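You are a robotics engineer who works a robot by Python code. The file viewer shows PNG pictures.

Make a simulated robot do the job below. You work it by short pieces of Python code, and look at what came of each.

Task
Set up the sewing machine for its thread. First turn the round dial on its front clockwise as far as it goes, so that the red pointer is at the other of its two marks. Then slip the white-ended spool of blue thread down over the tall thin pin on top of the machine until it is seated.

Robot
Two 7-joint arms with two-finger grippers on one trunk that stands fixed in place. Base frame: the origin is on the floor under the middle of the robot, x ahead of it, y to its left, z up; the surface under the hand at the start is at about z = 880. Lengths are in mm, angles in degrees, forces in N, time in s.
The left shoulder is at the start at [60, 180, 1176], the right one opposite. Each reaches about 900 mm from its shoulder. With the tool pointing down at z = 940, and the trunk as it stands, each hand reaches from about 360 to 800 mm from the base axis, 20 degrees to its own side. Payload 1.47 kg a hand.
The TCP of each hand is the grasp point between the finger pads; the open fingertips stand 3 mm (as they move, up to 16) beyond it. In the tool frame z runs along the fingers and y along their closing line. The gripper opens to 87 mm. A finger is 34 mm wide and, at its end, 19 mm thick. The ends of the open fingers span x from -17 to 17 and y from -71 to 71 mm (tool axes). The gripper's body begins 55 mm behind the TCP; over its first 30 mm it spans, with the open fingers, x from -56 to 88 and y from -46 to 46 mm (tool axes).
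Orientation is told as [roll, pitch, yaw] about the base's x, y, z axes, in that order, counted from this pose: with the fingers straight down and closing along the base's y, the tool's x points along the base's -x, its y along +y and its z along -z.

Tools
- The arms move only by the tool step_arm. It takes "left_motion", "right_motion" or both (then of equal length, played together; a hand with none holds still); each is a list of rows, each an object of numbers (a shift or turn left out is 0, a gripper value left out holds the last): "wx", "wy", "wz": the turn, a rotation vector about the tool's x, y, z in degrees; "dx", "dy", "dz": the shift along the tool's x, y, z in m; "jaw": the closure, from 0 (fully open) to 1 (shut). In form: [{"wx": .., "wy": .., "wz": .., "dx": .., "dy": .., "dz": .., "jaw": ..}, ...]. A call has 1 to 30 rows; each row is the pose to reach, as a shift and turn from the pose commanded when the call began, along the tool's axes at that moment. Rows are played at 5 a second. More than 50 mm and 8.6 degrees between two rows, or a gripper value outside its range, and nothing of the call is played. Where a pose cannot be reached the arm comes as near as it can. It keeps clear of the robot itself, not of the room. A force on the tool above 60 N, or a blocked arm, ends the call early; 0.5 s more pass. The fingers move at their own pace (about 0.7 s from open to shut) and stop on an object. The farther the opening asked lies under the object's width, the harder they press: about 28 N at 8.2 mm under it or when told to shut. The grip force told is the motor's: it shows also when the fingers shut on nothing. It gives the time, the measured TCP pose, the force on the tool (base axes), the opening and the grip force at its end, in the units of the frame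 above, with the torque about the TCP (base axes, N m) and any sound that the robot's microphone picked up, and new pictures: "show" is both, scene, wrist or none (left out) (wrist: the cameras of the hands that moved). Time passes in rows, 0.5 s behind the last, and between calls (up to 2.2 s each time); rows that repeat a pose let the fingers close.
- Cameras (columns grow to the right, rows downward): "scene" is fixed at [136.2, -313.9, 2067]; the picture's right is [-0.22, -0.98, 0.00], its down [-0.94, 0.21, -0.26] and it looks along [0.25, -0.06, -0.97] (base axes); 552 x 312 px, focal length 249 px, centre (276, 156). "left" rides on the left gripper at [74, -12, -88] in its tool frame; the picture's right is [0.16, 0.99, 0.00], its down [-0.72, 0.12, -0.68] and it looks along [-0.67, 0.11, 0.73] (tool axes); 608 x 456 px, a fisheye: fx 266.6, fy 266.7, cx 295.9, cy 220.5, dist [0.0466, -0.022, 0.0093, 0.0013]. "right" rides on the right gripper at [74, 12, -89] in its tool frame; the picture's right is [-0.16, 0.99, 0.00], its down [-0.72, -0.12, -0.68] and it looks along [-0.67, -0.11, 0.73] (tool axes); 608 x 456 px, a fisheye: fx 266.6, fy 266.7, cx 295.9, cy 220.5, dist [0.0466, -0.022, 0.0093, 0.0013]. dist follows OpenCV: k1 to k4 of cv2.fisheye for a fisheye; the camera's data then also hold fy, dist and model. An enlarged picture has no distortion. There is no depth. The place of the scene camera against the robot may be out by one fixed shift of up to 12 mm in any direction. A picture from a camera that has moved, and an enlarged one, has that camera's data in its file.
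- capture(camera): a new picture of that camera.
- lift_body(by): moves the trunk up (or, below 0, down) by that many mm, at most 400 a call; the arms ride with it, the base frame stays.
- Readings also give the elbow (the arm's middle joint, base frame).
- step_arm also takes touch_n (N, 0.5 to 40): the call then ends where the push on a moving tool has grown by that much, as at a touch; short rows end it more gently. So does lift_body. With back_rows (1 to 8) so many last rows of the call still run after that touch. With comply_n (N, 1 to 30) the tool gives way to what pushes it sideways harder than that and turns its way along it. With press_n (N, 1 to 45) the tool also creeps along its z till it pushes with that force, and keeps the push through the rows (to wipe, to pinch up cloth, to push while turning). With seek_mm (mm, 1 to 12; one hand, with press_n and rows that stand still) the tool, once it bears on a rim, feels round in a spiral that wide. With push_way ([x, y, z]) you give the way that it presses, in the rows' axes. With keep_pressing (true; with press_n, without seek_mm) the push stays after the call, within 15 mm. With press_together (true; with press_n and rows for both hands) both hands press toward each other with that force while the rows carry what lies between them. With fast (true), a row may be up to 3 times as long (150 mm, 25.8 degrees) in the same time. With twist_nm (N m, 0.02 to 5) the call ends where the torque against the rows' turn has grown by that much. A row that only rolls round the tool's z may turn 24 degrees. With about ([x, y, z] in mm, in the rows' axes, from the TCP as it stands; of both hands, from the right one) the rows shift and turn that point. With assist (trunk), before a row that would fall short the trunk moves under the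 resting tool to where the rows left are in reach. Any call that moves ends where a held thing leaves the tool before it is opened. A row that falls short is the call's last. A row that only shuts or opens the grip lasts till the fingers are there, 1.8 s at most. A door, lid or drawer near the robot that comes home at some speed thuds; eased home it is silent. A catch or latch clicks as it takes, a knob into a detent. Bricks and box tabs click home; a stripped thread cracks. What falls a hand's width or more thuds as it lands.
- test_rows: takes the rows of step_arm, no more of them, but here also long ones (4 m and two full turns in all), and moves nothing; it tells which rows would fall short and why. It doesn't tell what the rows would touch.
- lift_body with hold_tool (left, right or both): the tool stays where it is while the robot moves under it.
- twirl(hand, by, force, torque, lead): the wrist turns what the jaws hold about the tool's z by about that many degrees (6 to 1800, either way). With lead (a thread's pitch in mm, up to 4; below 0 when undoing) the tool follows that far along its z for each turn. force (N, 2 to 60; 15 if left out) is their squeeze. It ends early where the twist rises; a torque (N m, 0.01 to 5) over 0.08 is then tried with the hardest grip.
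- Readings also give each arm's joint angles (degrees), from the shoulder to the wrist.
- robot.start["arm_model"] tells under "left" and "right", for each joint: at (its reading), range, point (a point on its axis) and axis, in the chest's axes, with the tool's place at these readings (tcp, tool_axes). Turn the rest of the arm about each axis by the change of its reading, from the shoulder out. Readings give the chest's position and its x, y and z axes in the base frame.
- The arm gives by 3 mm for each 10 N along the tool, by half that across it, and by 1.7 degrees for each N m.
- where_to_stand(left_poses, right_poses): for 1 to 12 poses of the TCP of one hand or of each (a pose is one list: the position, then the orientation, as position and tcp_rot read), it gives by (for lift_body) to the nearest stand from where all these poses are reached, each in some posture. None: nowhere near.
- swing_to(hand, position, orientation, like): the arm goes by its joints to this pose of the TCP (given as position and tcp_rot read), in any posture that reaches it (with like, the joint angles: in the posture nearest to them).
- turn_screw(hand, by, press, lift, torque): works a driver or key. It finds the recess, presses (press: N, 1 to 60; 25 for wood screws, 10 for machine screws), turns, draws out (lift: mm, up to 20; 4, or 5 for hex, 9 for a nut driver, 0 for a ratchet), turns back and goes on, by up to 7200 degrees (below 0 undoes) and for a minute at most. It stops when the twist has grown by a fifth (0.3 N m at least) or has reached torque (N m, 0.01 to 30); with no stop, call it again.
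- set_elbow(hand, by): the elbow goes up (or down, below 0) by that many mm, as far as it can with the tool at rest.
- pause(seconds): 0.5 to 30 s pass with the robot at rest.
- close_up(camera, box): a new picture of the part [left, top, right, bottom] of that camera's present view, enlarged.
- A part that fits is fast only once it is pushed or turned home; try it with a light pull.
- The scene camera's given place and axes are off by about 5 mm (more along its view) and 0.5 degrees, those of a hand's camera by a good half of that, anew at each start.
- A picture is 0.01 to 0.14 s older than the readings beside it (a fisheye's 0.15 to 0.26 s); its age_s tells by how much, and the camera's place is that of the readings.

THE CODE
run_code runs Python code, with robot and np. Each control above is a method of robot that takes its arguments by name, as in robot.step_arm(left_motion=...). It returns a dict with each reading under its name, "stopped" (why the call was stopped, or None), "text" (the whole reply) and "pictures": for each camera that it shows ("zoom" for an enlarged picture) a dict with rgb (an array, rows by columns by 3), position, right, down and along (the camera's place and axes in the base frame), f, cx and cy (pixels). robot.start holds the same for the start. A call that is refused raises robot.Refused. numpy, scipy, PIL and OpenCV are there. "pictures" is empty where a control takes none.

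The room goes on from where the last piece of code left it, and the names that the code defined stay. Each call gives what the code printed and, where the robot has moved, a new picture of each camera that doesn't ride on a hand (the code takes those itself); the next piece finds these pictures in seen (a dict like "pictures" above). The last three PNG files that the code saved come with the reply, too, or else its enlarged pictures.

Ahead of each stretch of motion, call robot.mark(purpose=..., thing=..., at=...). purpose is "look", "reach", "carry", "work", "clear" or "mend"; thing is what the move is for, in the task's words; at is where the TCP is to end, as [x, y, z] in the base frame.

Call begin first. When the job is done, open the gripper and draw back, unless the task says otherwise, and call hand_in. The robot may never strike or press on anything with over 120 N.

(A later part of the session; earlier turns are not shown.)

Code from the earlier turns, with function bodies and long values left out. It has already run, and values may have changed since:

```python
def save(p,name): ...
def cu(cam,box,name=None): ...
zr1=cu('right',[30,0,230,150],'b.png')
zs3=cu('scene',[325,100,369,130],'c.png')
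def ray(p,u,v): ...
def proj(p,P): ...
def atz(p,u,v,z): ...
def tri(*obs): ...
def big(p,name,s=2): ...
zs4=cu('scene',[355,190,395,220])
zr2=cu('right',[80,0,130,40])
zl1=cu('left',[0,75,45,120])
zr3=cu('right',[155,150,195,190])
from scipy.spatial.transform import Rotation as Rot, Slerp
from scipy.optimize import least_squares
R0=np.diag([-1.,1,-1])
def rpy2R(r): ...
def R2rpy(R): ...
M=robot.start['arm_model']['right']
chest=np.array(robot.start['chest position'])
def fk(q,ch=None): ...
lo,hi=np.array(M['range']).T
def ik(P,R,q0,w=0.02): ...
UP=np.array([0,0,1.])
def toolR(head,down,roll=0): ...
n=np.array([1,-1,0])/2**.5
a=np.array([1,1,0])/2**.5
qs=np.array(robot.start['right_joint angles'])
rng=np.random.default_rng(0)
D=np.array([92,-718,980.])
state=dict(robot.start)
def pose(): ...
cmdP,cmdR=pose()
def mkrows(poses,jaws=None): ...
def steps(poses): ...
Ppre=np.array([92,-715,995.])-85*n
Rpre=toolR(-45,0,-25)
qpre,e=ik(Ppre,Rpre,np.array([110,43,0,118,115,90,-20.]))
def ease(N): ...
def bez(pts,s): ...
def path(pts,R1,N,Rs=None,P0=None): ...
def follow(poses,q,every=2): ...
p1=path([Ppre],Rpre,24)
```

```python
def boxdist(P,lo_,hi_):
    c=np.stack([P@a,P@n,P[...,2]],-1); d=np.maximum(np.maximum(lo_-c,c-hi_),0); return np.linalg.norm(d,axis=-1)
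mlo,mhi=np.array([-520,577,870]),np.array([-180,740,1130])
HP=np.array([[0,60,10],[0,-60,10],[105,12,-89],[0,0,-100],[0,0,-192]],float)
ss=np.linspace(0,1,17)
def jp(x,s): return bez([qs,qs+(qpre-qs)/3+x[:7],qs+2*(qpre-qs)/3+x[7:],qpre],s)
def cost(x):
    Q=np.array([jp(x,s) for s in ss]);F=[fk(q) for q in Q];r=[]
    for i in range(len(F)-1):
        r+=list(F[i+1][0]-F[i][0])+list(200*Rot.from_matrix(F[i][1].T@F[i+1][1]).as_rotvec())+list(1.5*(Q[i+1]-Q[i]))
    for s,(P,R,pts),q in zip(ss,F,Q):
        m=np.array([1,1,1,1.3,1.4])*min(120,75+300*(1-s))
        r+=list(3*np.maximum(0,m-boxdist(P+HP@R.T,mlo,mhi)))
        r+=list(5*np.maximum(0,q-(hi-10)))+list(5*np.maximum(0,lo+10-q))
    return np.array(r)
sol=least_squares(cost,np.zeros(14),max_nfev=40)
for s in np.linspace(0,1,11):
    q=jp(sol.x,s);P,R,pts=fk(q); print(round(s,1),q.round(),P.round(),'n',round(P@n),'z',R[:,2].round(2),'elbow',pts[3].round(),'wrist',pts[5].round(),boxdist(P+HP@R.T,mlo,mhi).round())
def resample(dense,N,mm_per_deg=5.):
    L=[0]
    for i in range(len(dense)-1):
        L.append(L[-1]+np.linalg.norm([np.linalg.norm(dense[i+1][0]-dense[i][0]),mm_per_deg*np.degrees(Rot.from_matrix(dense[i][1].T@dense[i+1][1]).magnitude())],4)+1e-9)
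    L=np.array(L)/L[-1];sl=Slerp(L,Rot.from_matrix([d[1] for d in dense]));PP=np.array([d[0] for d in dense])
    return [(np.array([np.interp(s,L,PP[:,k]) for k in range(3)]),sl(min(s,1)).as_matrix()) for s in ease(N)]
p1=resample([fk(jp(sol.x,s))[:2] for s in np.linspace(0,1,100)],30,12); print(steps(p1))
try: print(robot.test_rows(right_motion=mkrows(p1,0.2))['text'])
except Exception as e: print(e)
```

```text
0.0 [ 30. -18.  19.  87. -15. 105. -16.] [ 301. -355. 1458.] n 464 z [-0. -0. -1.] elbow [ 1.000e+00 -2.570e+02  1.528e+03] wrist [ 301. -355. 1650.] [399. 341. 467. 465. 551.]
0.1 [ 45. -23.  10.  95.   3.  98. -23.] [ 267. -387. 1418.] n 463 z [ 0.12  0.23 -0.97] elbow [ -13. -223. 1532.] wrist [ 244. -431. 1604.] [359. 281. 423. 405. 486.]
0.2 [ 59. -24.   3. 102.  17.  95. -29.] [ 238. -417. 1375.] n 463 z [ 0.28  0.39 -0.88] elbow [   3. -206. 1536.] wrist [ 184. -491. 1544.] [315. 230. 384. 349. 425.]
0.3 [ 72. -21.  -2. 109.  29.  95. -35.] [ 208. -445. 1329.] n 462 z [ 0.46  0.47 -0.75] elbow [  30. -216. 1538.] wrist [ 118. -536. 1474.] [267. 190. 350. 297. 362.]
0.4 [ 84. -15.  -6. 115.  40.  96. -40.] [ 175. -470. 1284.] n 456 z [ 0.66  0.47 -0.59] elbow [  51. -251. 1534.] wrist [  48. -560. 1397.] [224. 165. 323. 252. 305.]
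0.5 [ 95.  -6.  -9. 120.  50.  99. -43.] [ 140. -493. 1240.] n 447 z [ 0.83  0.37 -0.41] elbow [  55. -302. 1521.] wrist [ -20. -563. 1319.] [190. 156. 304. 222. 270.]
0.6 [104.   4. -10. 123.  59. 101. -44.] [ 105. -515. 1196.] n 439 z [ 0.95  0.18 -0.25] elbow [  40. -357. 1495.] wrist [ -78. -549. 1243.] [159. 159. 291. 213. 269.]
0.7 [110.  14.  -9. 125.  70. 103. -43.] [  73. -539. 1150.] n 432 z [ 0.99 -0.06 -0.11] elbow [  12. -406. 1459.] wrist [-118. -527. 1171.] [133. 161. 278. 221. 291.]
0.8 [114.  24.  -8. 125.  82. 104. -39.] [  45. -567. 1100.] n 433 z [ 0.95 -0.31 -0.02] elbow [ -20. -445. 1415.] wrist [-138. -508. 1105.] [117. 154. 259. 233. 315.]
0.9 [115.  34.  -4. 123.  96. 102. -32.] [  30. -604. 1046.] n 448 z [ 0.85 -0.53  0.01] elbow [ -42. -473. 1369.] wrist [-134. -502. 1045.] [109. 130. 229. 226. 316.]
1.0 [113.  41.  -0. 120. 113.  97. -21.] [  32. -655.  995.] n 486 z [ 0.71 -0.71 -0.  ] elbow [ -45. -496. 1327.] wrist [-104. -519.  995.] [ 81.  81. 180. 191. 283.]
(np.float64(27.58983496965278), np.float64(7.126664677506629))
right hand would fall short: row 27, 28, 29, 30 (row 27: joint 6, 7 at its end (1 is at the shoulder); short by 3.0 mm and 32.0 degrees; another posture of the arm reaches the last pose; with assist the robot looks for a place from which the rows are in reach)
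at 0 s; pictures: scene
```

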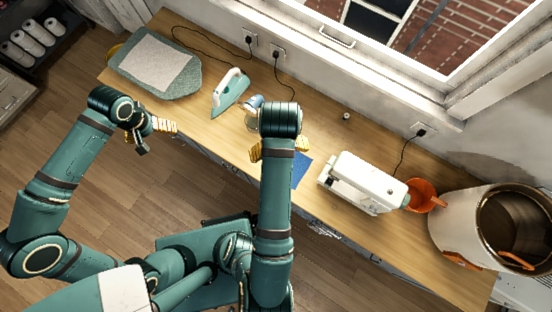

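```python
t=robot.test_rows(right_motion=mkrows(p1[:26],0.2)); print({k:v for k,v in t.items() if k!='pictures'})
def swinginfo(q0,q1):
    F=[fk(q0+(q1-q0)*s) for s in np.linspace(0,1,31)]
    cl=np.array([boxdist(P+HP@R.T,mlo,mhi) for P,R,_ in F]).min(0)
    PP=np.array([f[0] for f in F]);u=PP[-1]-PP[0];L=np.linalg.norm(u);u/=L
    return cl.round(),'dev',np.linalg.norm(np.cross(PP-PP[0],u),axis=1).max().round(),'len',np.linalg.norm(np.diff(PP,axis=0),axis=1).sum().round(),round(L)
for back,up,down in [(85,0,0),(120,40,0),(130,60,15),(130,100,25)]:
    P=np.array([92,-715,995.+up])-back*n; R=toolR(-45,down,-25)
    print(back,up,down)
    for q0 in ([125,43,20,118,105,85,-30.],[105,43,-10,118,115,100,-20.],[-13,-80,-107,118,77,33,-33.],[-31,-55,-136,118,97,67,-35.],[-20,-65,-120,118,90,50,-35.]):
        q,e=ik(P,R,np.array(q0)); print('   ',q.round(),round(e,1),swinginfo(qs,q),fk(q)[2][3].round())
```

```text
{'stopped': None, 'text': 'every row is in reach', 'every row is in reach': ''}
85 0 0
    [127.  42.  16. 120. 108.  88. -24.] 0.0 (array([  0.,   7., 107.,  16.,  36.]), 'dev', np.float64(161.0), 'len', np.float64(735.0), 614) [ -94. -474. 1330.]
    [106.  41.  -9. 120. 116. 102. -19.] 0.0 (array([  0.,   7., 106.,  17.,  34.]), 'dev', np.float64(153.0), 'len', np.float64(728.0), 614) [ -18. -506. 1322.]
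    [ -13.  -80. -106.  120.   80.   33.  -29.] 0.0 (array([ 80.,  69., 180., 182., 268.]), 'dev', np.float64(207.0), 'len', np.float64(781.0), 614) [-283. -305. 1186.]
    [ -30.  -53. -134.  120.   98.   67.  -29.] 0.0 (array([ 48.,  39., 175., 132., 193.]), 'dev', np.float64(133.0), 'len', np.float64(687.0), 614) [-191. -412. 1304.]
    [ -19.  -65. -119.  120.   91.   51.  -31.] 0.0 (array([ 64.,  52., 180., 157., 230.]), 'dev', np.float64(165.0), 'len', np.float64(723.0), 614) [-247. -361. 1257.]
120 40 0
    [127.  35.   9. 125. 106.  93. -21.] 0.0 (array([ 10.,  40., 145.,  51.,  70.]), 'dev', np.float64(149.0), 'len', np.float64(694.0), 584) [ -79. -459. 1367.]
    [109.  36. -12. 125. 112. 104. -17.] 0.0 (array([  9.,  41., 145.,  52.,  67.]), 'dev', np.float64(141.0), 'len', np.float64(687.0), 584) [ -24. -487. 1356.]
    [  -5.  -75. -104.  125.   78.   35.  -23.] 0.0 (array([111.,  99., 215., 211., 294.]), 'dev', np.float64(170.0), 'len', np.float64(703.0), 584) [-289. -272. 1234.]
    [ -23.  -46. -134.  125.   96.   70.  -25.] 0.0 (array([ 82.,  72., 211., 159., 213.]), 'dev', np.float64(103.0), 'len', np.float64(630.0), 584) [-186. -386. 1350.]
    [ -11.  -59. -117.  125.   88.   53.  -26.] 0.0 (array([ 95.,  83., 215., 186., 256.]), 'dev', np.float64(132.0), 'len', np.float64(657.0), 584) [-248. -329. 1305.]
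130 60 15
    [127.  24.   7. 128. 103.  80. -12.] 0.0 (array([ 13.,  48., 156.,  78., 117.]), 'dev', np.float64(149.0), 'len', np.float64(679.0), 570) [ -44. -427. 1425.]
    [106.  24. -18. 128. 106.  89. -10.] 0.0 (array([ 13.,  53., 158.,  80., 114.]), 'dev', np.float64(141.0), 'len', np.float64(670.0), 570) [-1.000e+00 -4.510e+02  1.414e+03]
    [   1.  -61. -100.  128.   81.   26.  -14.] 0.0 (array([100.,  95., 201., 205., 292.]), 'dev', np.float64(144.0), 'len', np.float64(660.0), 570) [-262. -269. 1323.]
    [ -21.  -31. -135.  128.   97.   63.  -15.] 0.0 (array([ 64.,  67., 196., 150., 209.]), 'dev', np.float64(94.0), 'len', np.float64(612.0), 570) [-126. -376. 1422.]
    [  -6.  -44. -114.  128.   91.   45.  -17.] 0.0 (array([ 84.,  78., 201., 178., 252.]), 'dev', np.float64(112.0), 'len', np.float64(627.0), 570) [-200. -322. 1389.]
130 100 25
    [127.  12.   6. 129.  97.  70.  -0.] 0.0 (array([ 33.,  57., 172., 111., 167.]), 'dev', np.float64(144.0), 'len', np.float64(649.0), 542) [  -4. -386. 1471.]
    [105.  12. -18. 129.  99.  75.   0.] 0.0 (array([ 35.,  61., 175., 113., 167.]), 'dev', np.float64(137.0), 'len', np.float64(639.0), 542) [  20. -399. 1466.]
    [  7. -45. -94. 129.  77.  27.   2.] 0.0 (array([ 93.,  92., 198., 198., 284.]), 'dev', np.float64(111.0), 'len', np.float64(605.0), 542) [-202. -272. 1414.]
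    [ -21.  -15. -138.  129.   94.   61.   -1.] 0.0 (array([ 55.,  67., 190., 140., 199.]), 'dev', np.float64(104.0), 'len', np.float64(596.0), 542) [ -46. -361. 1475.]
    [   1.  -28. -109.  129.   88.   45.   -2.] 0.0 (array([ 77.,  76., 198., 171., 244.]), 'dev', np.float64(100.0), 'len', np.float64(595.0), 542) [-121. -319. 1462.]
at 0 s; pictures: scene
```

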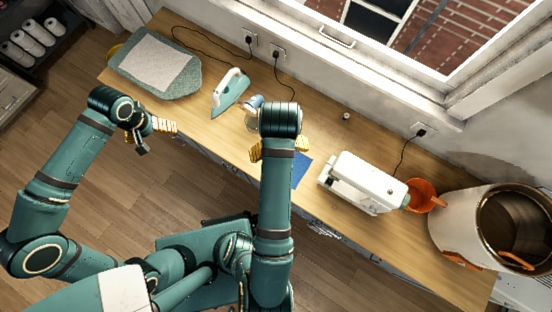

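```python
def upd(r,pr=True):
    global state
    state=dict(state); state.update({k:v for k,v in r.items()})
    if pr:
        print('stopped:',r.get('stopped'))
        print('\n'.join(l for l in r['text'].split('\n') if not l.startswith('left_') and not l.startswith('chest axes')))
    return r
Ppre=np.array([92,-715,1010.])-110*n; Rpre=toolR(-45,0,-28)
qpre,e=ik(Ppre,Rpre,np.array([-15,-59,-120,123,90,56,-28.])); print(qpre.round(),e,swinginfo(qs,qpre))
robot.mark(purpose='reach',thing='round dial',at=[98,-723,985])
r=upd(robot.swing_to(hand='right',position=Ppre.tolist(),orientation=R2rpy(Rpre).tolist(),like=qpre.tolist()))
cmdP,cmdR=Ppre.copy(),Rpre.copy()
pr1=robot.capture(camera='right')['pictures']['right']; big(pr1,'a.png',2)
```

```text
[ -16.  -60. -121.  122.   90.   55.  -32.] 0.0007311643418068697 (array([ 84.,  70., 203., 171., 241.]), 'dev', np.float64(144.0), 'len', np.float64(686.0), 602)
stopped: None
clock: 4.8
right_position: [13.4, -638.7, 1009.3]
right_tcp_rot: [90.8, 62.1, -134.2]
right_contact_force: [0.1, -0.2, -0.3]
right_torque: [-0.03, -0.01, 0.01]
right_finger_gap: 86.6
right_grasp_force: 0.0
right_joint angles: [-15.4, -62.1, -119.4, 122.0, 88.6, 53.4, -31.3]
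right_elbow: [-250.0, -341.8, 1280.6]
trunk travel left (down, up): [-175.0, 55.0]
chest position: [30.5, -0.6, 1175.5]
at 5 s; pictures: scene, a.png
```

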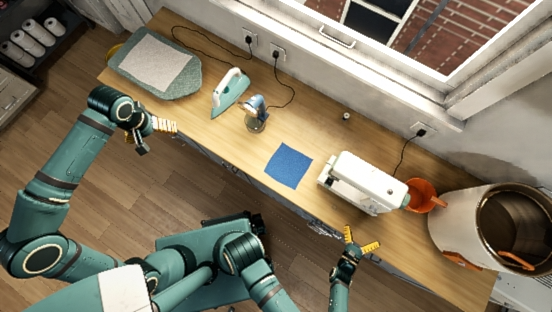

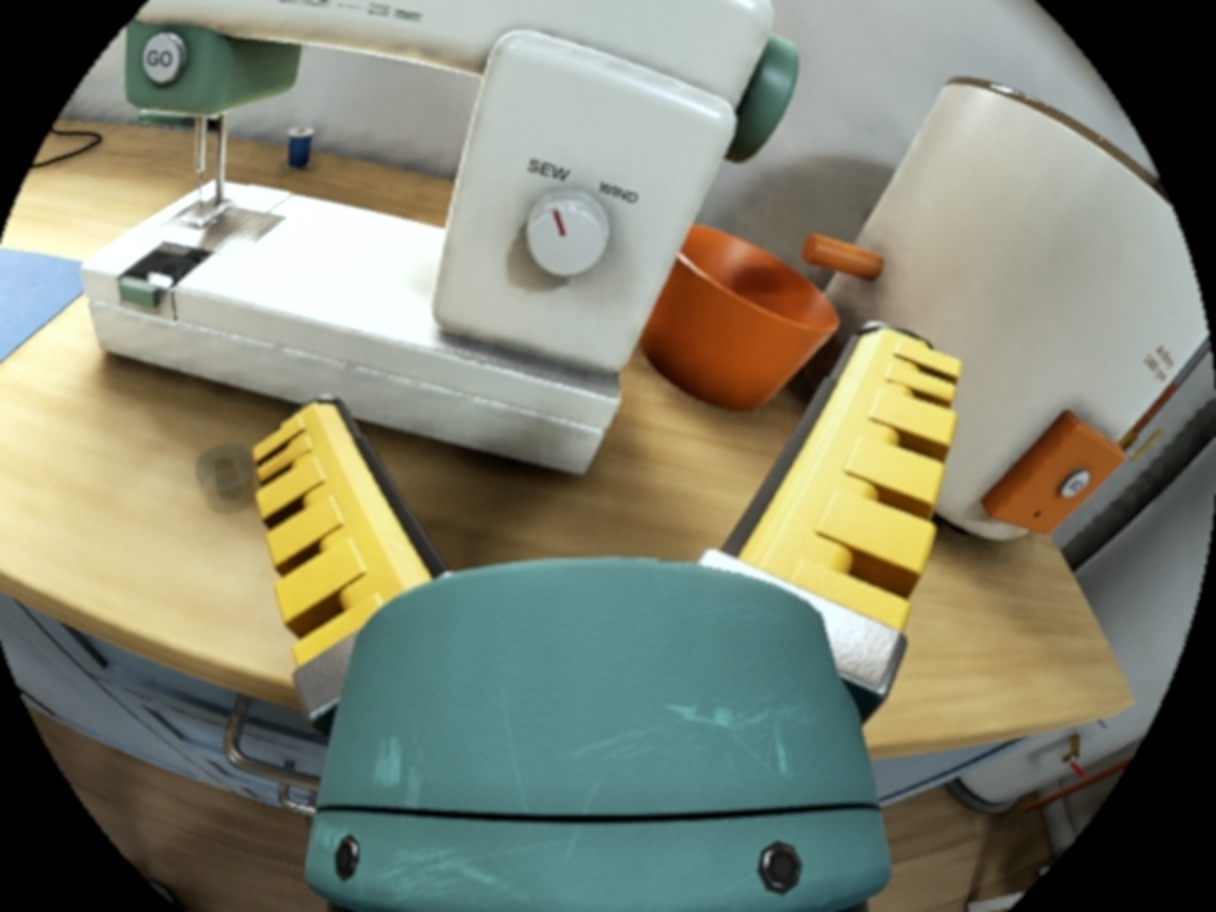

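```python
zr5=cu('right',[245,70,325,150]); big(zr5,'a.png',2)
zr6=cu('right',[130,54,170,94]); big(zr6,'b.png',1)
zs6=cu('scene',[325,195,405,265]); big(zs6,'c.png',2)
```

```text
6.32 times; it has an f, cx and cy of its own (608, 608, 3) {'position': array([ -32.3, -557.8, 1078.7]), 'right': array([-0.6693, -0.6693,  0.3226]), 'down': array([-0.6457,  0.3092, -0.6983]), 'along': array([ 0.3676, -0.6756, -0.6391]), 'f': np.float64(1685.0), 'cx': np.float64(381.6), 'cy': np.float64(1062.6), 'age_s': np.float64(0.174)}
8.36 times; it has an f, cx and cy of its own (608, 608, 3) {'position': array([ -32.3, -557.8, 1078.7]), 'right': array([-0.6693, -0.6693,  0.3226]), 'down': array([-0.6457,  0.3092, -0.6983]), 'along': array([ 0.3676, -0.6756, -0.6391]), 'f': np.float64(2229.4), 'cx': np.float64(1823.3), 'cy': np.float64(1829.1), 'age_s': np.float64(0.174)}
4.46 times; it has an f, cx and cy of its own (312, 552, 3) {'position': array([ 136.2, -313.9, 2067. ]), 'right': array([-0.2162, -0.9764,  0.    ]), 'down': array([-0.9439,  0.209 , -0.2557]), 'along': array([ 0.2496, -0.0553, -0.9668]), 'f': np.float64(1108.9), 'cx': np.float64(-120.7), 'cy': np.float64(-173.8), 'age_s': np.float64(0.021)}
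at 5 s; pictures: a.png, b.png, c.png
```

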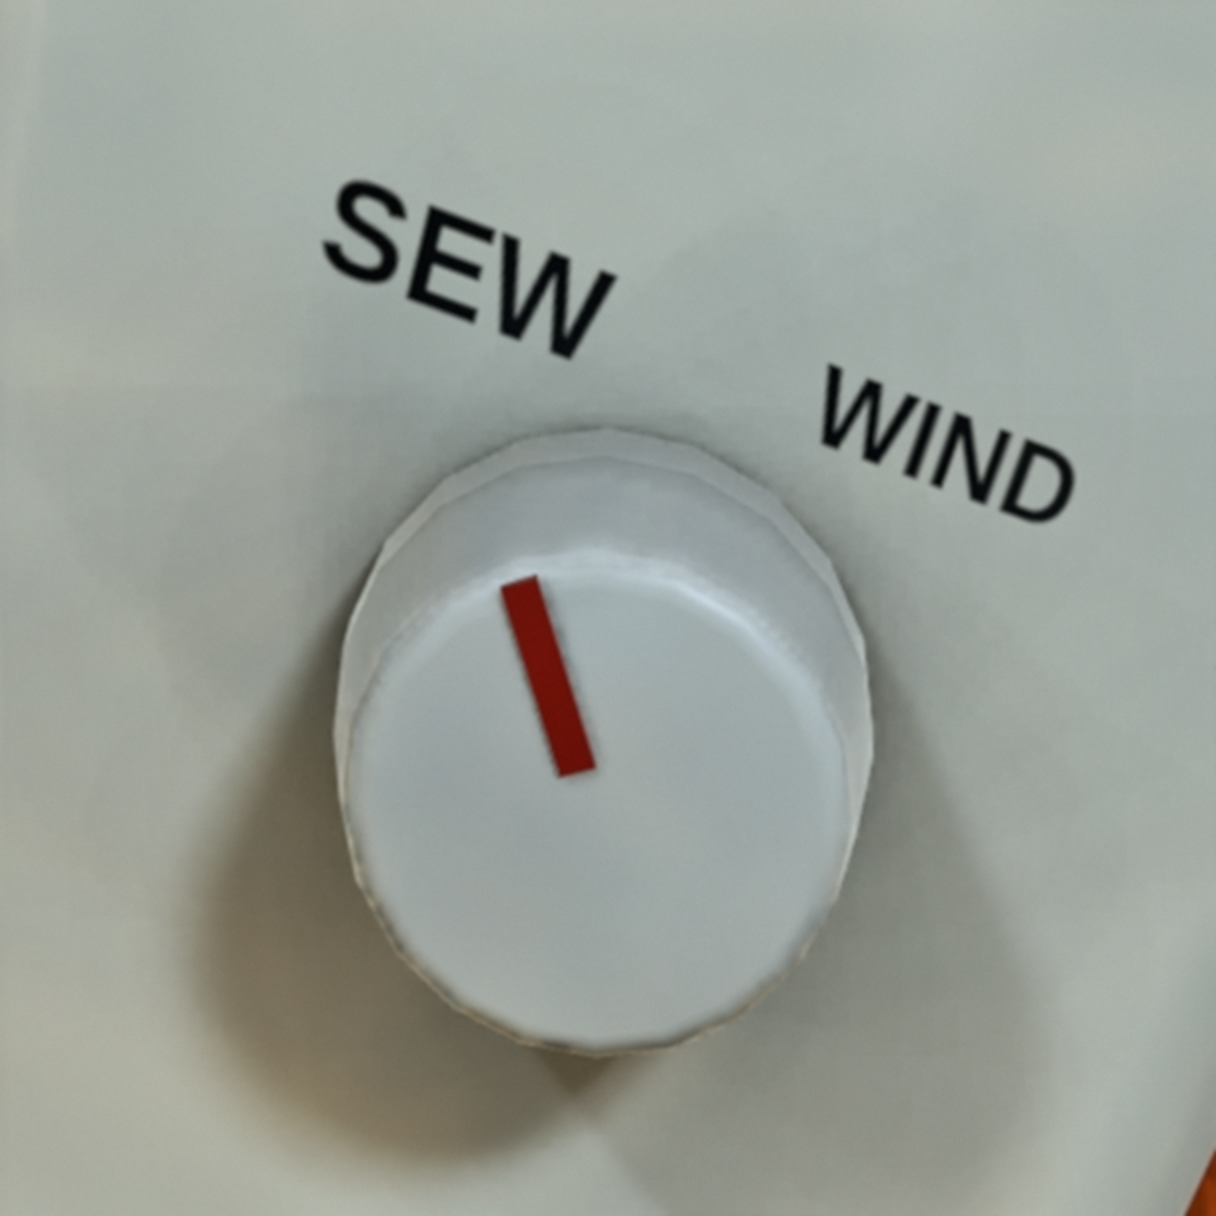

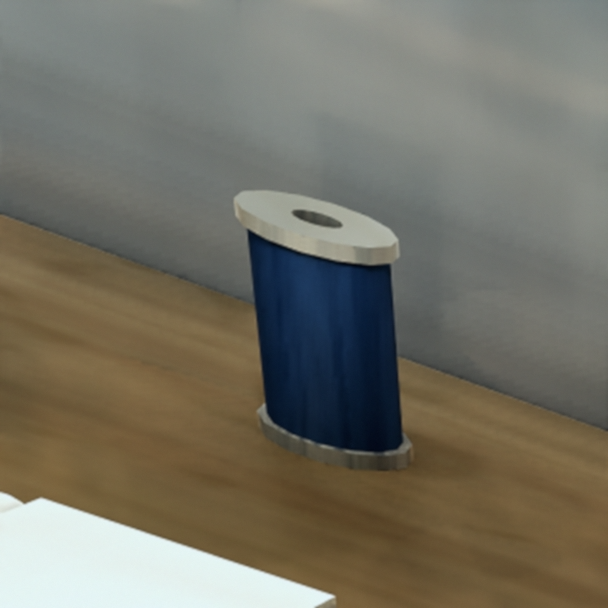

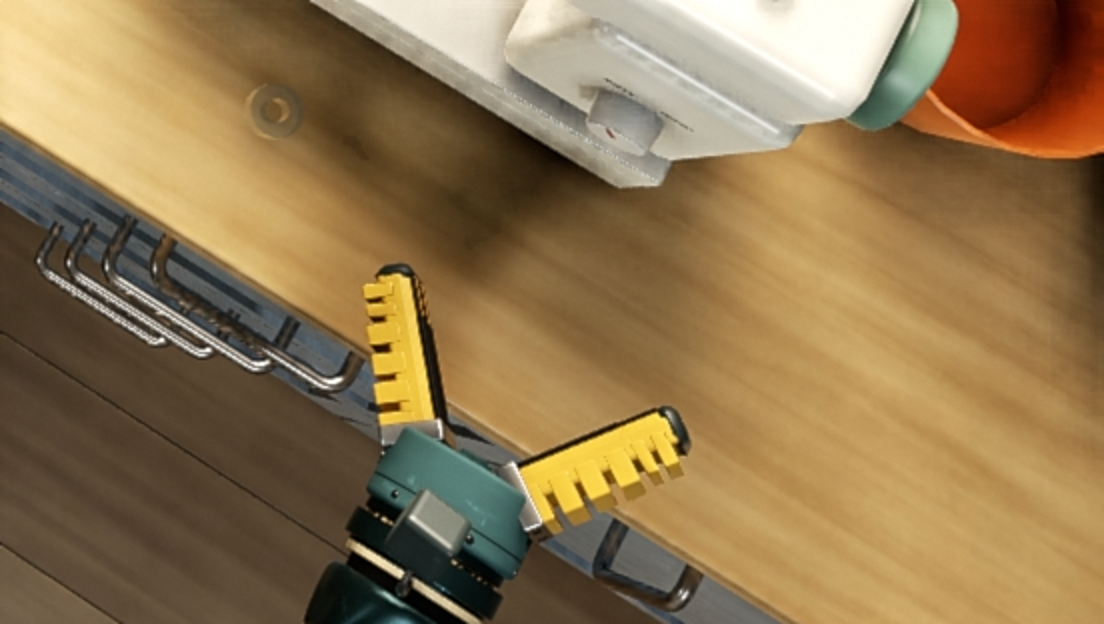

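```python
def an(P): P=np.array(P); return np.array([P@a,P@n,P[2]]).round(1)
def atn(p,u,v,nn):
    o,d=ray(p,u,v); return o+d*(nn-o@n)/(d@n)
for nm,o1,o2,o3 in [('ptr',(zr5,548/2,677/2),(zr2,701/2,538/2),(zs4,481/2,415/2)),('ptr in',(zr5,577/2,773/2),(zr2,698/2,522/2),(zs4,488/2,428/2)),('ptr out',(zr5,519/2,580/2),(zr2,705/2,554/2),(zs4,474/2,403/2)),('WIND W tl',(zr5,829/2,364/2),(zr2,527/2,598/2),(zs4,607/2,365/2)),('SEW W tr',(zr5,617/2,275/2),(zr2,637/2,671/2),(zs4,547/2,328/2))]:
    P,e=tri(o1,o2);P2,e2=tri(o1,o3); print(nm,P,an(P),e,'| scene',an(P2),e2)
print('base corner',tri((pr1,584/2,474/2),(zr2,900/2,487/2)),tri((pr1,621/2,401/2),(zr2,680/2,422/2)))
print('spool top',tri((zr6,316,218),(zr3,308.5,346)),tri((zr6,316,218),(zl1,127,516.5)),tri((zr6,316,218),(zs3,273,160)))
print('spool bot',tri((zr6,336,442),(zr3,352,283)))
print('bobbin',tri((pr1,228/2,478/2),(zr1,515,348)),tri((pr1,228/2,478/2),(zs6,274/2,111/2)))
nf=tri((zr5,548/2,677/2),(zr2,701/2,538/2))[0]@n
rim=[(347,790),(357,872),(400,955),(462,1012),(535,1047),(600,1055),(680,1042),(745,1008),(803,955),(838,885),(850,790),(825,690),(760,610),(680,565),(600,552),(520,562),(440,600),(380,675)]
def circ(pts):
    A=np.c_[2*pts,np.ones(len(pts))];s=np.linalg.lstsq(A,(pts**2).sum(1),rcond=None)[0];r=np.sqrt(s[2]+s[0]**2+s[1]**2);return s[:2].round(2),round(r,2),np.std(np.linalg.norm(pts-s[:2],axis=1)).round(2)
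c=circ(np.array([an(atn(zr5,u/2,v/2,nf+2))[[0,2]] for u,v in rim]));print(nf,c)
pi_,po=an(atn(zr5,577/2,773/2,nf)),an(atn(zr5,519/2,580/2,nf));print(pi_,po,np.degrees(np.arctan2(-(po-pi_)[0],(po-pi_)[2])))
back=[(334,735),(345,635),(383,548),(443,480),(522,438),(608,427),(695,445),(772,490),(830,558),(865,645),(873,745)]
for dn in (16,18,20,22,24):
    cb=circ(np.array([an(atn(zr5,u/2,v/2,nf+dn))[[0,2]] for u,v in back]))
    s_,w_=an(atn(zr5,465/2,270/2,nf+dn)),an(atn(zr5,950/2,447/2,nf+dn))
    print(dn,cb,[np.degrees(np.arctan2(-(x[0]-cb[0][0]),x[2]-cb[0][1])).round(1) for x in (s_,w_)])
A_,B_=atz(pr1,100/2,347/2,880),atz(pr1,584/2,474/2,880);print(an(A_),an(B_))
```

```text
ptr [  97.1 -700.6 1010.7] [-426.7  564.1 1010.7] [1.1, 1.1] | scene [-431.4  571.6 1009.9] [3.6, 3.6]
ptr in [  94.6 -702.4 1006.4] [-429.8  563.6 1006.4] [1.0, 1.0] | scene [-434.8  571.1 1005.4] [3.9, 3.9]
ptr out [  99.5 -698.7 1014.9] [-423.7  564.4 1014.9] [1.2, 1.2] | scene [-428.2  571.8 1014.3] [3.4, 3.4]
WIND W tl [ 102.  -721.9 1026.5] [-438.3  582.6 1026.5] [0.7, 0.7] | scene [-443.1  589.9 1026.1] [3.6, 3.6]
SEW W tr [ 111.  -712.1 1026.8] [-425.   582.  1026.8] [1.2, 1.2] | scene [-429.8  589.6 1026.7] [3.6, 3.6]
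base corner (array([  66.1, -744.5,  878.6]), [1.3, 1.3]) (array([  65.8, -745.5,  931.9]), [1.5, 1.5])
spool top (array([ 561.2, -762.4,  915.4]), [1.5, 1.5]) (array([ 551.9, -760.5,  918.7]), [0.1, 0.1]) (array([ 562.3, -767.2,  916.4]), [3.0, 3.0])
spool bot (array([ 563. , -763.4,  872.8]), [0.8, 0.8])
bobbin (array([ 142.1, -581.7,  882.5]), [0.5, 0.5]) (array([ 140.5, -586.2,  886.2]), [4.4, 4.4])
564.0590793525089 (array([-432.63, 1004.16]), np.float64(14.53), np.float64(0.11))
[-430.6  564.1 1006.8] [-424.6  564.1 1015.8] -33.690067525979785
16 (array([-432.46, 1004.59]), np.float64(16.32), np.float64(0.13)) [np.float64(-35.0), np.float64(34.1)]
18 (array([-432.61, 1003.85]), np.float64(16.46), np.float64(0.14)) [np.float64(-35.0), np.float64(34.1)]
20 (array([-432.74, 1003.19]), np.float64(16.62), np.float64(0.15)) [np.float64(-35.0), np.float64(34.2)]
22 (array([-432.89, 1002.45]), np.float64(16.78), np.float64(0.14)) [np.float64(-34.9), np.float64(34.2)]
24 (array([-433.04, 1001.73]), np.float64(16.96), np.float64(0.13)) [np.float64(-34.9), np.float64(34.2)]
[-182.   575.3  880. ] [-480.5  572.8  880. ]
at 5 s; pictures: none, as the robot has not moved
```

```python
print('scene tcp',an(atz(zs6,542/2,340/2,1009.3)),an(pose()[0]))
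def W(a_,n_,z_): return a*a_+n*n_+UP*z_
def go(poses,jaws=None,test=True,**kw):
    global cmdP,cmdR
    rows=mkrows(poses,jaws)
    if test:
        t=robot.test_rows(right_motion=rows)['text']
        if 'every row is in reach' not in t: print('NOT MOVED',t); return None
    r=upd(robot.step_arm(right_motion=rows,**kw))
    if r['stopped'] or any(k in kw for k in('press_n','comply_n')): cmdP,cmdR=pose()
    else: cmdP,cmdR=np.array(poses[-1][0]),poses[-1][1]
    return r
Rd=toolR(-45,0,-35)
Pn=W(-433,540,1004.2)
pp=path([W(-433,500,1004.2),Pn],Rd,7)
full=pp+[(W(-433,564,1004.2),toolR(-45,0,r_)) for r_ in (-35,-15,5,25,45)]
print(robot.test_rows(right_motion=mkrows(full))['text'])
r=go(pp,np.linspace(.1,.45,7))
print(an(pose()[0]),Rot.from_matrix(Rd.T@pose()[1]).as_rotvec(degrees=True))
pr2=robot.capture(camera='right')['pictures']['right']; big(pr2,'a.png',2)
zr7=cu('right',[205,95,385,255]); big(zr7,'b.png',2)
zs7=cu('scene',[340,195,395,240]); big(zs7,'c.png',2)
```

```text
scene tcp [-450.8  472.7 1009.3] [-442.2  461.1 1009.3]
every row is in reach
stopped: None
clock: 6.5
right_position: [75.6, -688.7, 1003.4]
right_tcp_rot: [89.8, 54.9, -135.2]
right_contact_force: [0.6, -0.5, -0.6]
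right_torque: [0.01, -0.03, 0.01]
right_finger_gap: 49.2
right_grasp_force: 4.2
right_joint angles: [-25.5, -63.9, -116.0, 117.6, 99.0, 47.6, -45.0]
right_elbow: [-229.3, -393.2, 1252.1]
right joints allow a turn about the tool's z of: [220.0, -130.0]
trunk travel left (down, up): [-175.0, 55.0]
chest position: [30.7, -0.6, 1175.5]
[-433.5  540.4 1003.4] [ 0.03626962 -0.11503255 -0.09979925]
3.04 times; it has an f, cx and cy of its own (608, 608, 3) {'position': array([  36.5, -602.4, 1071.7]), 'right': array([-0.634 , -0.6368,  0.4386]), 'down': array([-0.7101,  0.2547, -0.6564]), 'along': array([ 0.3063, -0.7277, -0.6137]), 'f': np.float64(810.6), 'cx': np.float64(307.1), 'cy': np.float64(461.2), 'age_s': np.float64(0.174)}
6.93 times; it has an f, cx and cy of its own (312, 552, 3) {'position': array([ 136.2, -313.9, 2067. ]), 'right': array([-0.2162, -0.9764,  0.    ]), 'down': array([-0.9439,  0.209 , -0.2557]), 'along': array([ 0.2496, -0.0553, -0.9668]), 'f': np.float64(1724.9), 'cx': np.float64(-358.4), 'cy': np.float64(-270.4), 'age_s': np.float64(0.021)}
at 7 s; pictures: scene, a.png, b.png, c.png
```

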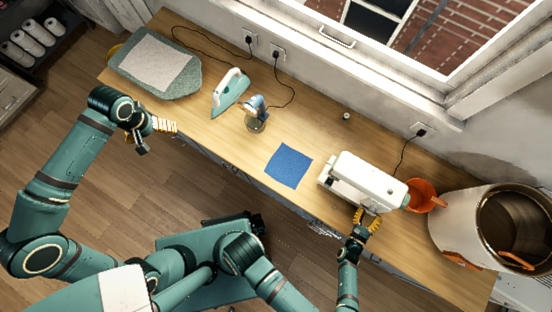

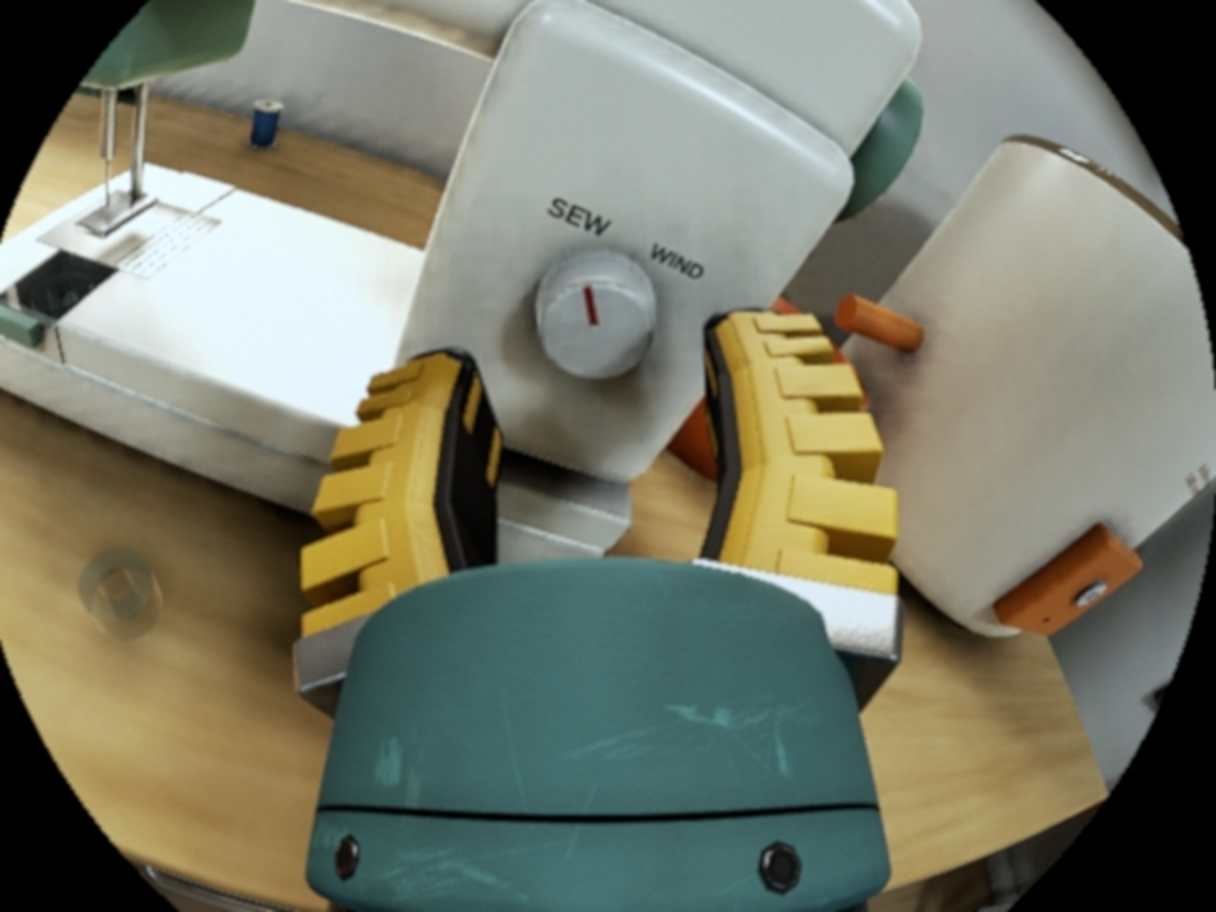

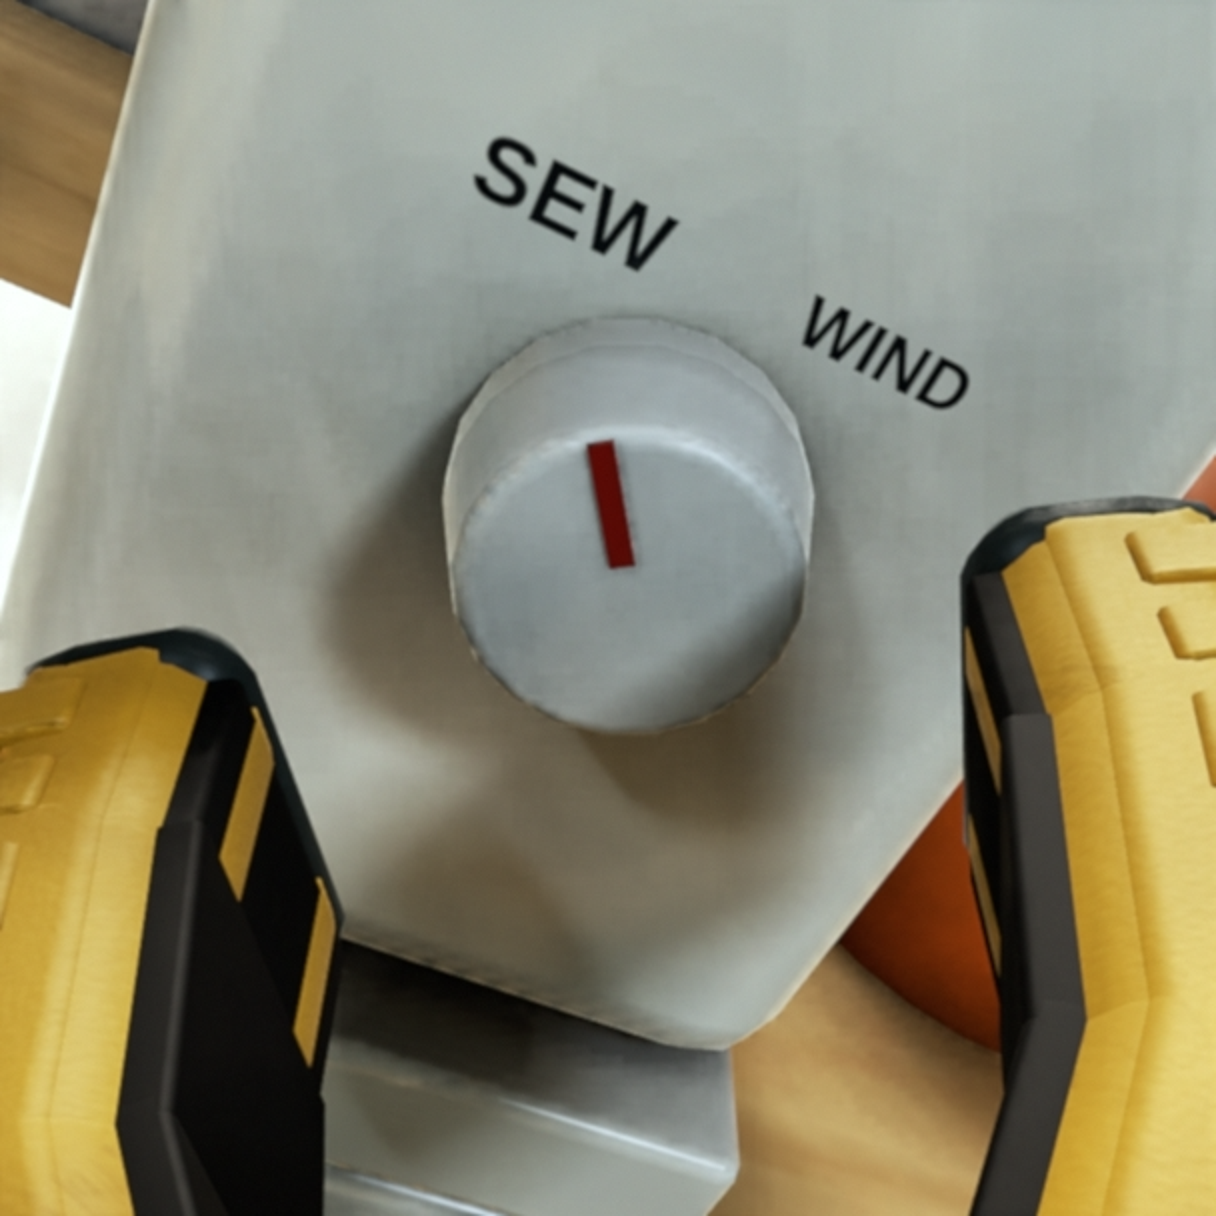

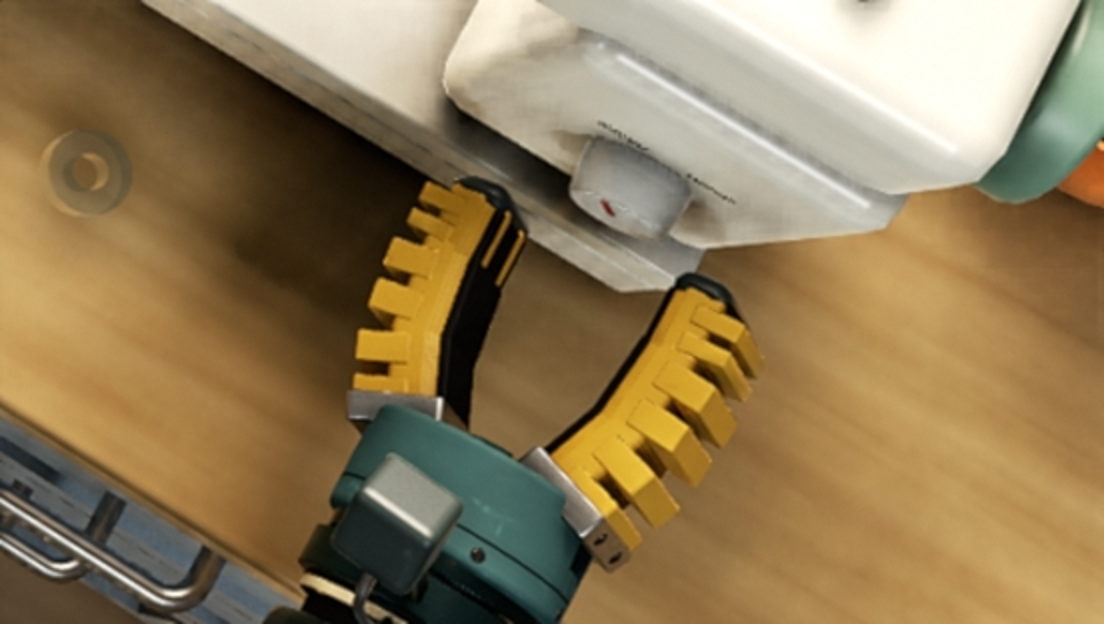

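```python
Pt,Rt=pose()
def tray(p,u,v,PR=None):
    P_,R_=PR or pose(); o,d=ray(p,u,v); return R_.T@(o-P_),R_.T@d
PR7=pose()
for L,Rr,x in [((208,682),(1002,572),12),((161,828),(1051,716),14),((195,822),(1011,714),14),((117,1125),(1085,1020),16),((170,1112),(1027,1006),16),((255,707),(966,628),7),((239,900),(1000,792),3),((319,878),(968,815),-3),((312,1066),(999,975),-8)]:
    out=[]
    for u,v in (L,Rr):
        o,d=tray(zr7,u/2,v/2); out.append(o+d*(x-o[0])/d[0])
    print(out[0].round(1),out[1].round(1),'mid',((out[0]+out[1])/2).round(1),'w',round(out[1][1]-out[0][1],1))
for nm,o1,o2,o3 in [('ptr in',(zr5,577/2,773/2),(zr2,698/2,522/2),(zr7,622/2,567/2)),('ptr out',(zr5,519/2,580/2),(zr2,705/2,554/2),(zr7,600/2,441/2)),('WIND W tl',(zr5,829/2,364/2),(zr2,527/2,598/2),(zr7,817/2,295/2)),('SEW W tr',(zr5,617/2,275/2),(zr2,637/2,671/2),(zr7,679/2,221/2))]:
    print(nm,[(an(P),e) for P,e in (tri(o1,o3),tri(o2,o3))])
rim7=[(452,580),(460,628),(490,678),(535,712),(585,730),(640,735),(700,722),(750,692),(790,645),(808,590),(803,530),(770,475),(720,440),(660,423),(600,425),(540,445),(490,482),(462,525)]
for nn in (563,565,566,567): print(nn,circ(np.array([an(atn(zr7,u/2,v/2,nn))[[0,2]] for u,v in rim7])))
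# scene: finger tips against the dial
for nm,u,v,z in [('Ltip',512,205,989.5),('Rtip',690,277,1017.5),('ptr in',613,215,1006.5)]: print(nm,an(atz(zs7,u/2,v/2,z)))
```

```text
[ 12.  -28.7  10.9] [12.  29.2 11.2] mid [12.   0.3 11.1] w 57.9
[ 14.  -27.4  -8.6] [14.  28.7 -8.6] mid [14.   0.7 -8.6] w 56.1
[ 14.  -25.1  -8.4] [14.  26.5 -7.9] mid [14.   0.7 -8.2] w 51.6
[ 16.  -23.2 -35.5] [ 16.   25.2 -35.3] mid [ 16.    1.  -35.4] w 48.4
[ 16.  -20.5 -35. ] [ 16.   22.7 -34. ] mid [ 16.    1.1 -34.5] w 43.2
[  7.  -27.3  14.4] [ 7.  26.8 12.3] mid [ 7.  -0.2 13.4] w 54.1
[  3.  -26.7  -3.6] [ 3.  26.9 -1.9] mid [ 3.   0.1 -2.7] w 53.5
[ -3.  -23.7   5. ] [-3.  25.4  3.2] mid [-3.   0.9  4.1] w 49.2
[ -8.  -23.6 -10. ] [-8.  25.7 -8.4] mid [-8.   1.  -9.2] w 49.3
ptr in [(array([-432.7,  578.9, 1002.7]), [1.7, 1.7]), (array([-427.5,  562. , 1011.9]), [2.0, 2.0])]
ptr out [(array([-426.2,  581.2, 1011.6]), [1.7, 1.7]), (array([-421.6,  563. , 1020.1]), [2.2, 2.2])]
WIND W tl [(array([-440.8,  595.1, 1025.8]), [2.0, 2.0]), (array([-435.9,  580.8, 1031.4]), [1.5, 1.5])]
SEW W tr [(array([-427.4,  598.6, 1025.2]), [1.9, 1.9]), (array([-422.8,  580.4, 1031.5]), [2.0, 2.0])]
563 (array([-430.9, 1011.1]), np.float64(14.08), np.float64(0.1))
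565 (array([-431.45, 1010.01]), np.float64(14.34), np.float64(0.11))
566 (array([-431.72, 1009.46]), np.float64(14.47), np.float64(0.1))
567 (array([-432.01, 1008.91]), np.float64(14.58), np.float64(0.11))
Ltip [-415.9  561.6  989.5]
Rtip [-462.4  565.  1017.5]
ptr in [-438.3  571.5 1006.5]
at 7 s; pictures: none, as the robot has not moved
```

```python
zr8=cu('right',[205,95,385,255]); big(zr8,'a.png',2)
zr9=cu('right',[113,42,153,82]); big(zr9,'b.png',1)
pr2b=robot.capture(camera='right')['pictures']['right']; big(pr2b,'c.png',2)
for p,P in ((pr1,None),(pr2,None)): print(an(p['position']))
print(PR7[1].T@(np.array(pr2['position'])-PR7[0]),PR7[1].T@pr2['along'],PR7[1].T@pr2['right'])
print(proj(pr1,[561,-762,915.4])*2,proj(pr2,[561,-762,915.4])*2,proj(zr9,[561,-762,915.4]),proj(zr6,[561,-762,915.4]))
for z_,p_,uv in ((zr5,pr1,(577/2,773/2)),(zr7,pr2,(622/2,567/2)),(zr6,pr1,(316,218))):
    o,d=ray(z_,*uv); print(proj(p_,o+100*d)*2)
```

```text
3.04 times; it has an f, cx and cy of its own (608, 608, 3) {'position': array([  36.5, -602.4, 1071.7]), 'right': array([-0.634 , -0.6368,  0.4386]), 'down': array([-0.7101,  0.2547, -0.6564]), 'along': array([ 0.3063, -0.7277, -0.6137]), 'f': np.float64(810.6), 'cx': np.float64(307.1), 'cy': np.float64(461.2), 'age_s': np.float64(0.174)}
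7.24 times; it has an f, cx and cy of its own (608, 608, 3) {'position': array([  36.5, -602.4, 1071.7]), 'right': array([-0.634 , -0.6368,  0.4386]), 'down': array([-0.7101,  0.2547, -0.6564]), 'along': array([ 0.3063, -0.7277, -0.6137]), 'f': np.float64(1929.3), 'cx': np.float64(1851.7), 'cy': np.float64(1809.4), 'age_s': np.float64(0.174)}
[-417.3  371.6 1078.7]
[-400.2  451.8 1071.7]
[ 74.89258636  11.91015264 -88.82926754] [-0.67196699 -0.1086258   0.73256772] [-0.15784713  0.98738123  0.00166996]
[299.69574024 130.96539339] [265.72655026 102.76812194] [301.63619557 202.14123269] [307.21182806 220.55256738]
[563.62406167 236.32142853]
[594.33639135 325.63974791]
[301.21561484 130.26188202]
at 7 s; pictures: a.png, b.png, c.png
```

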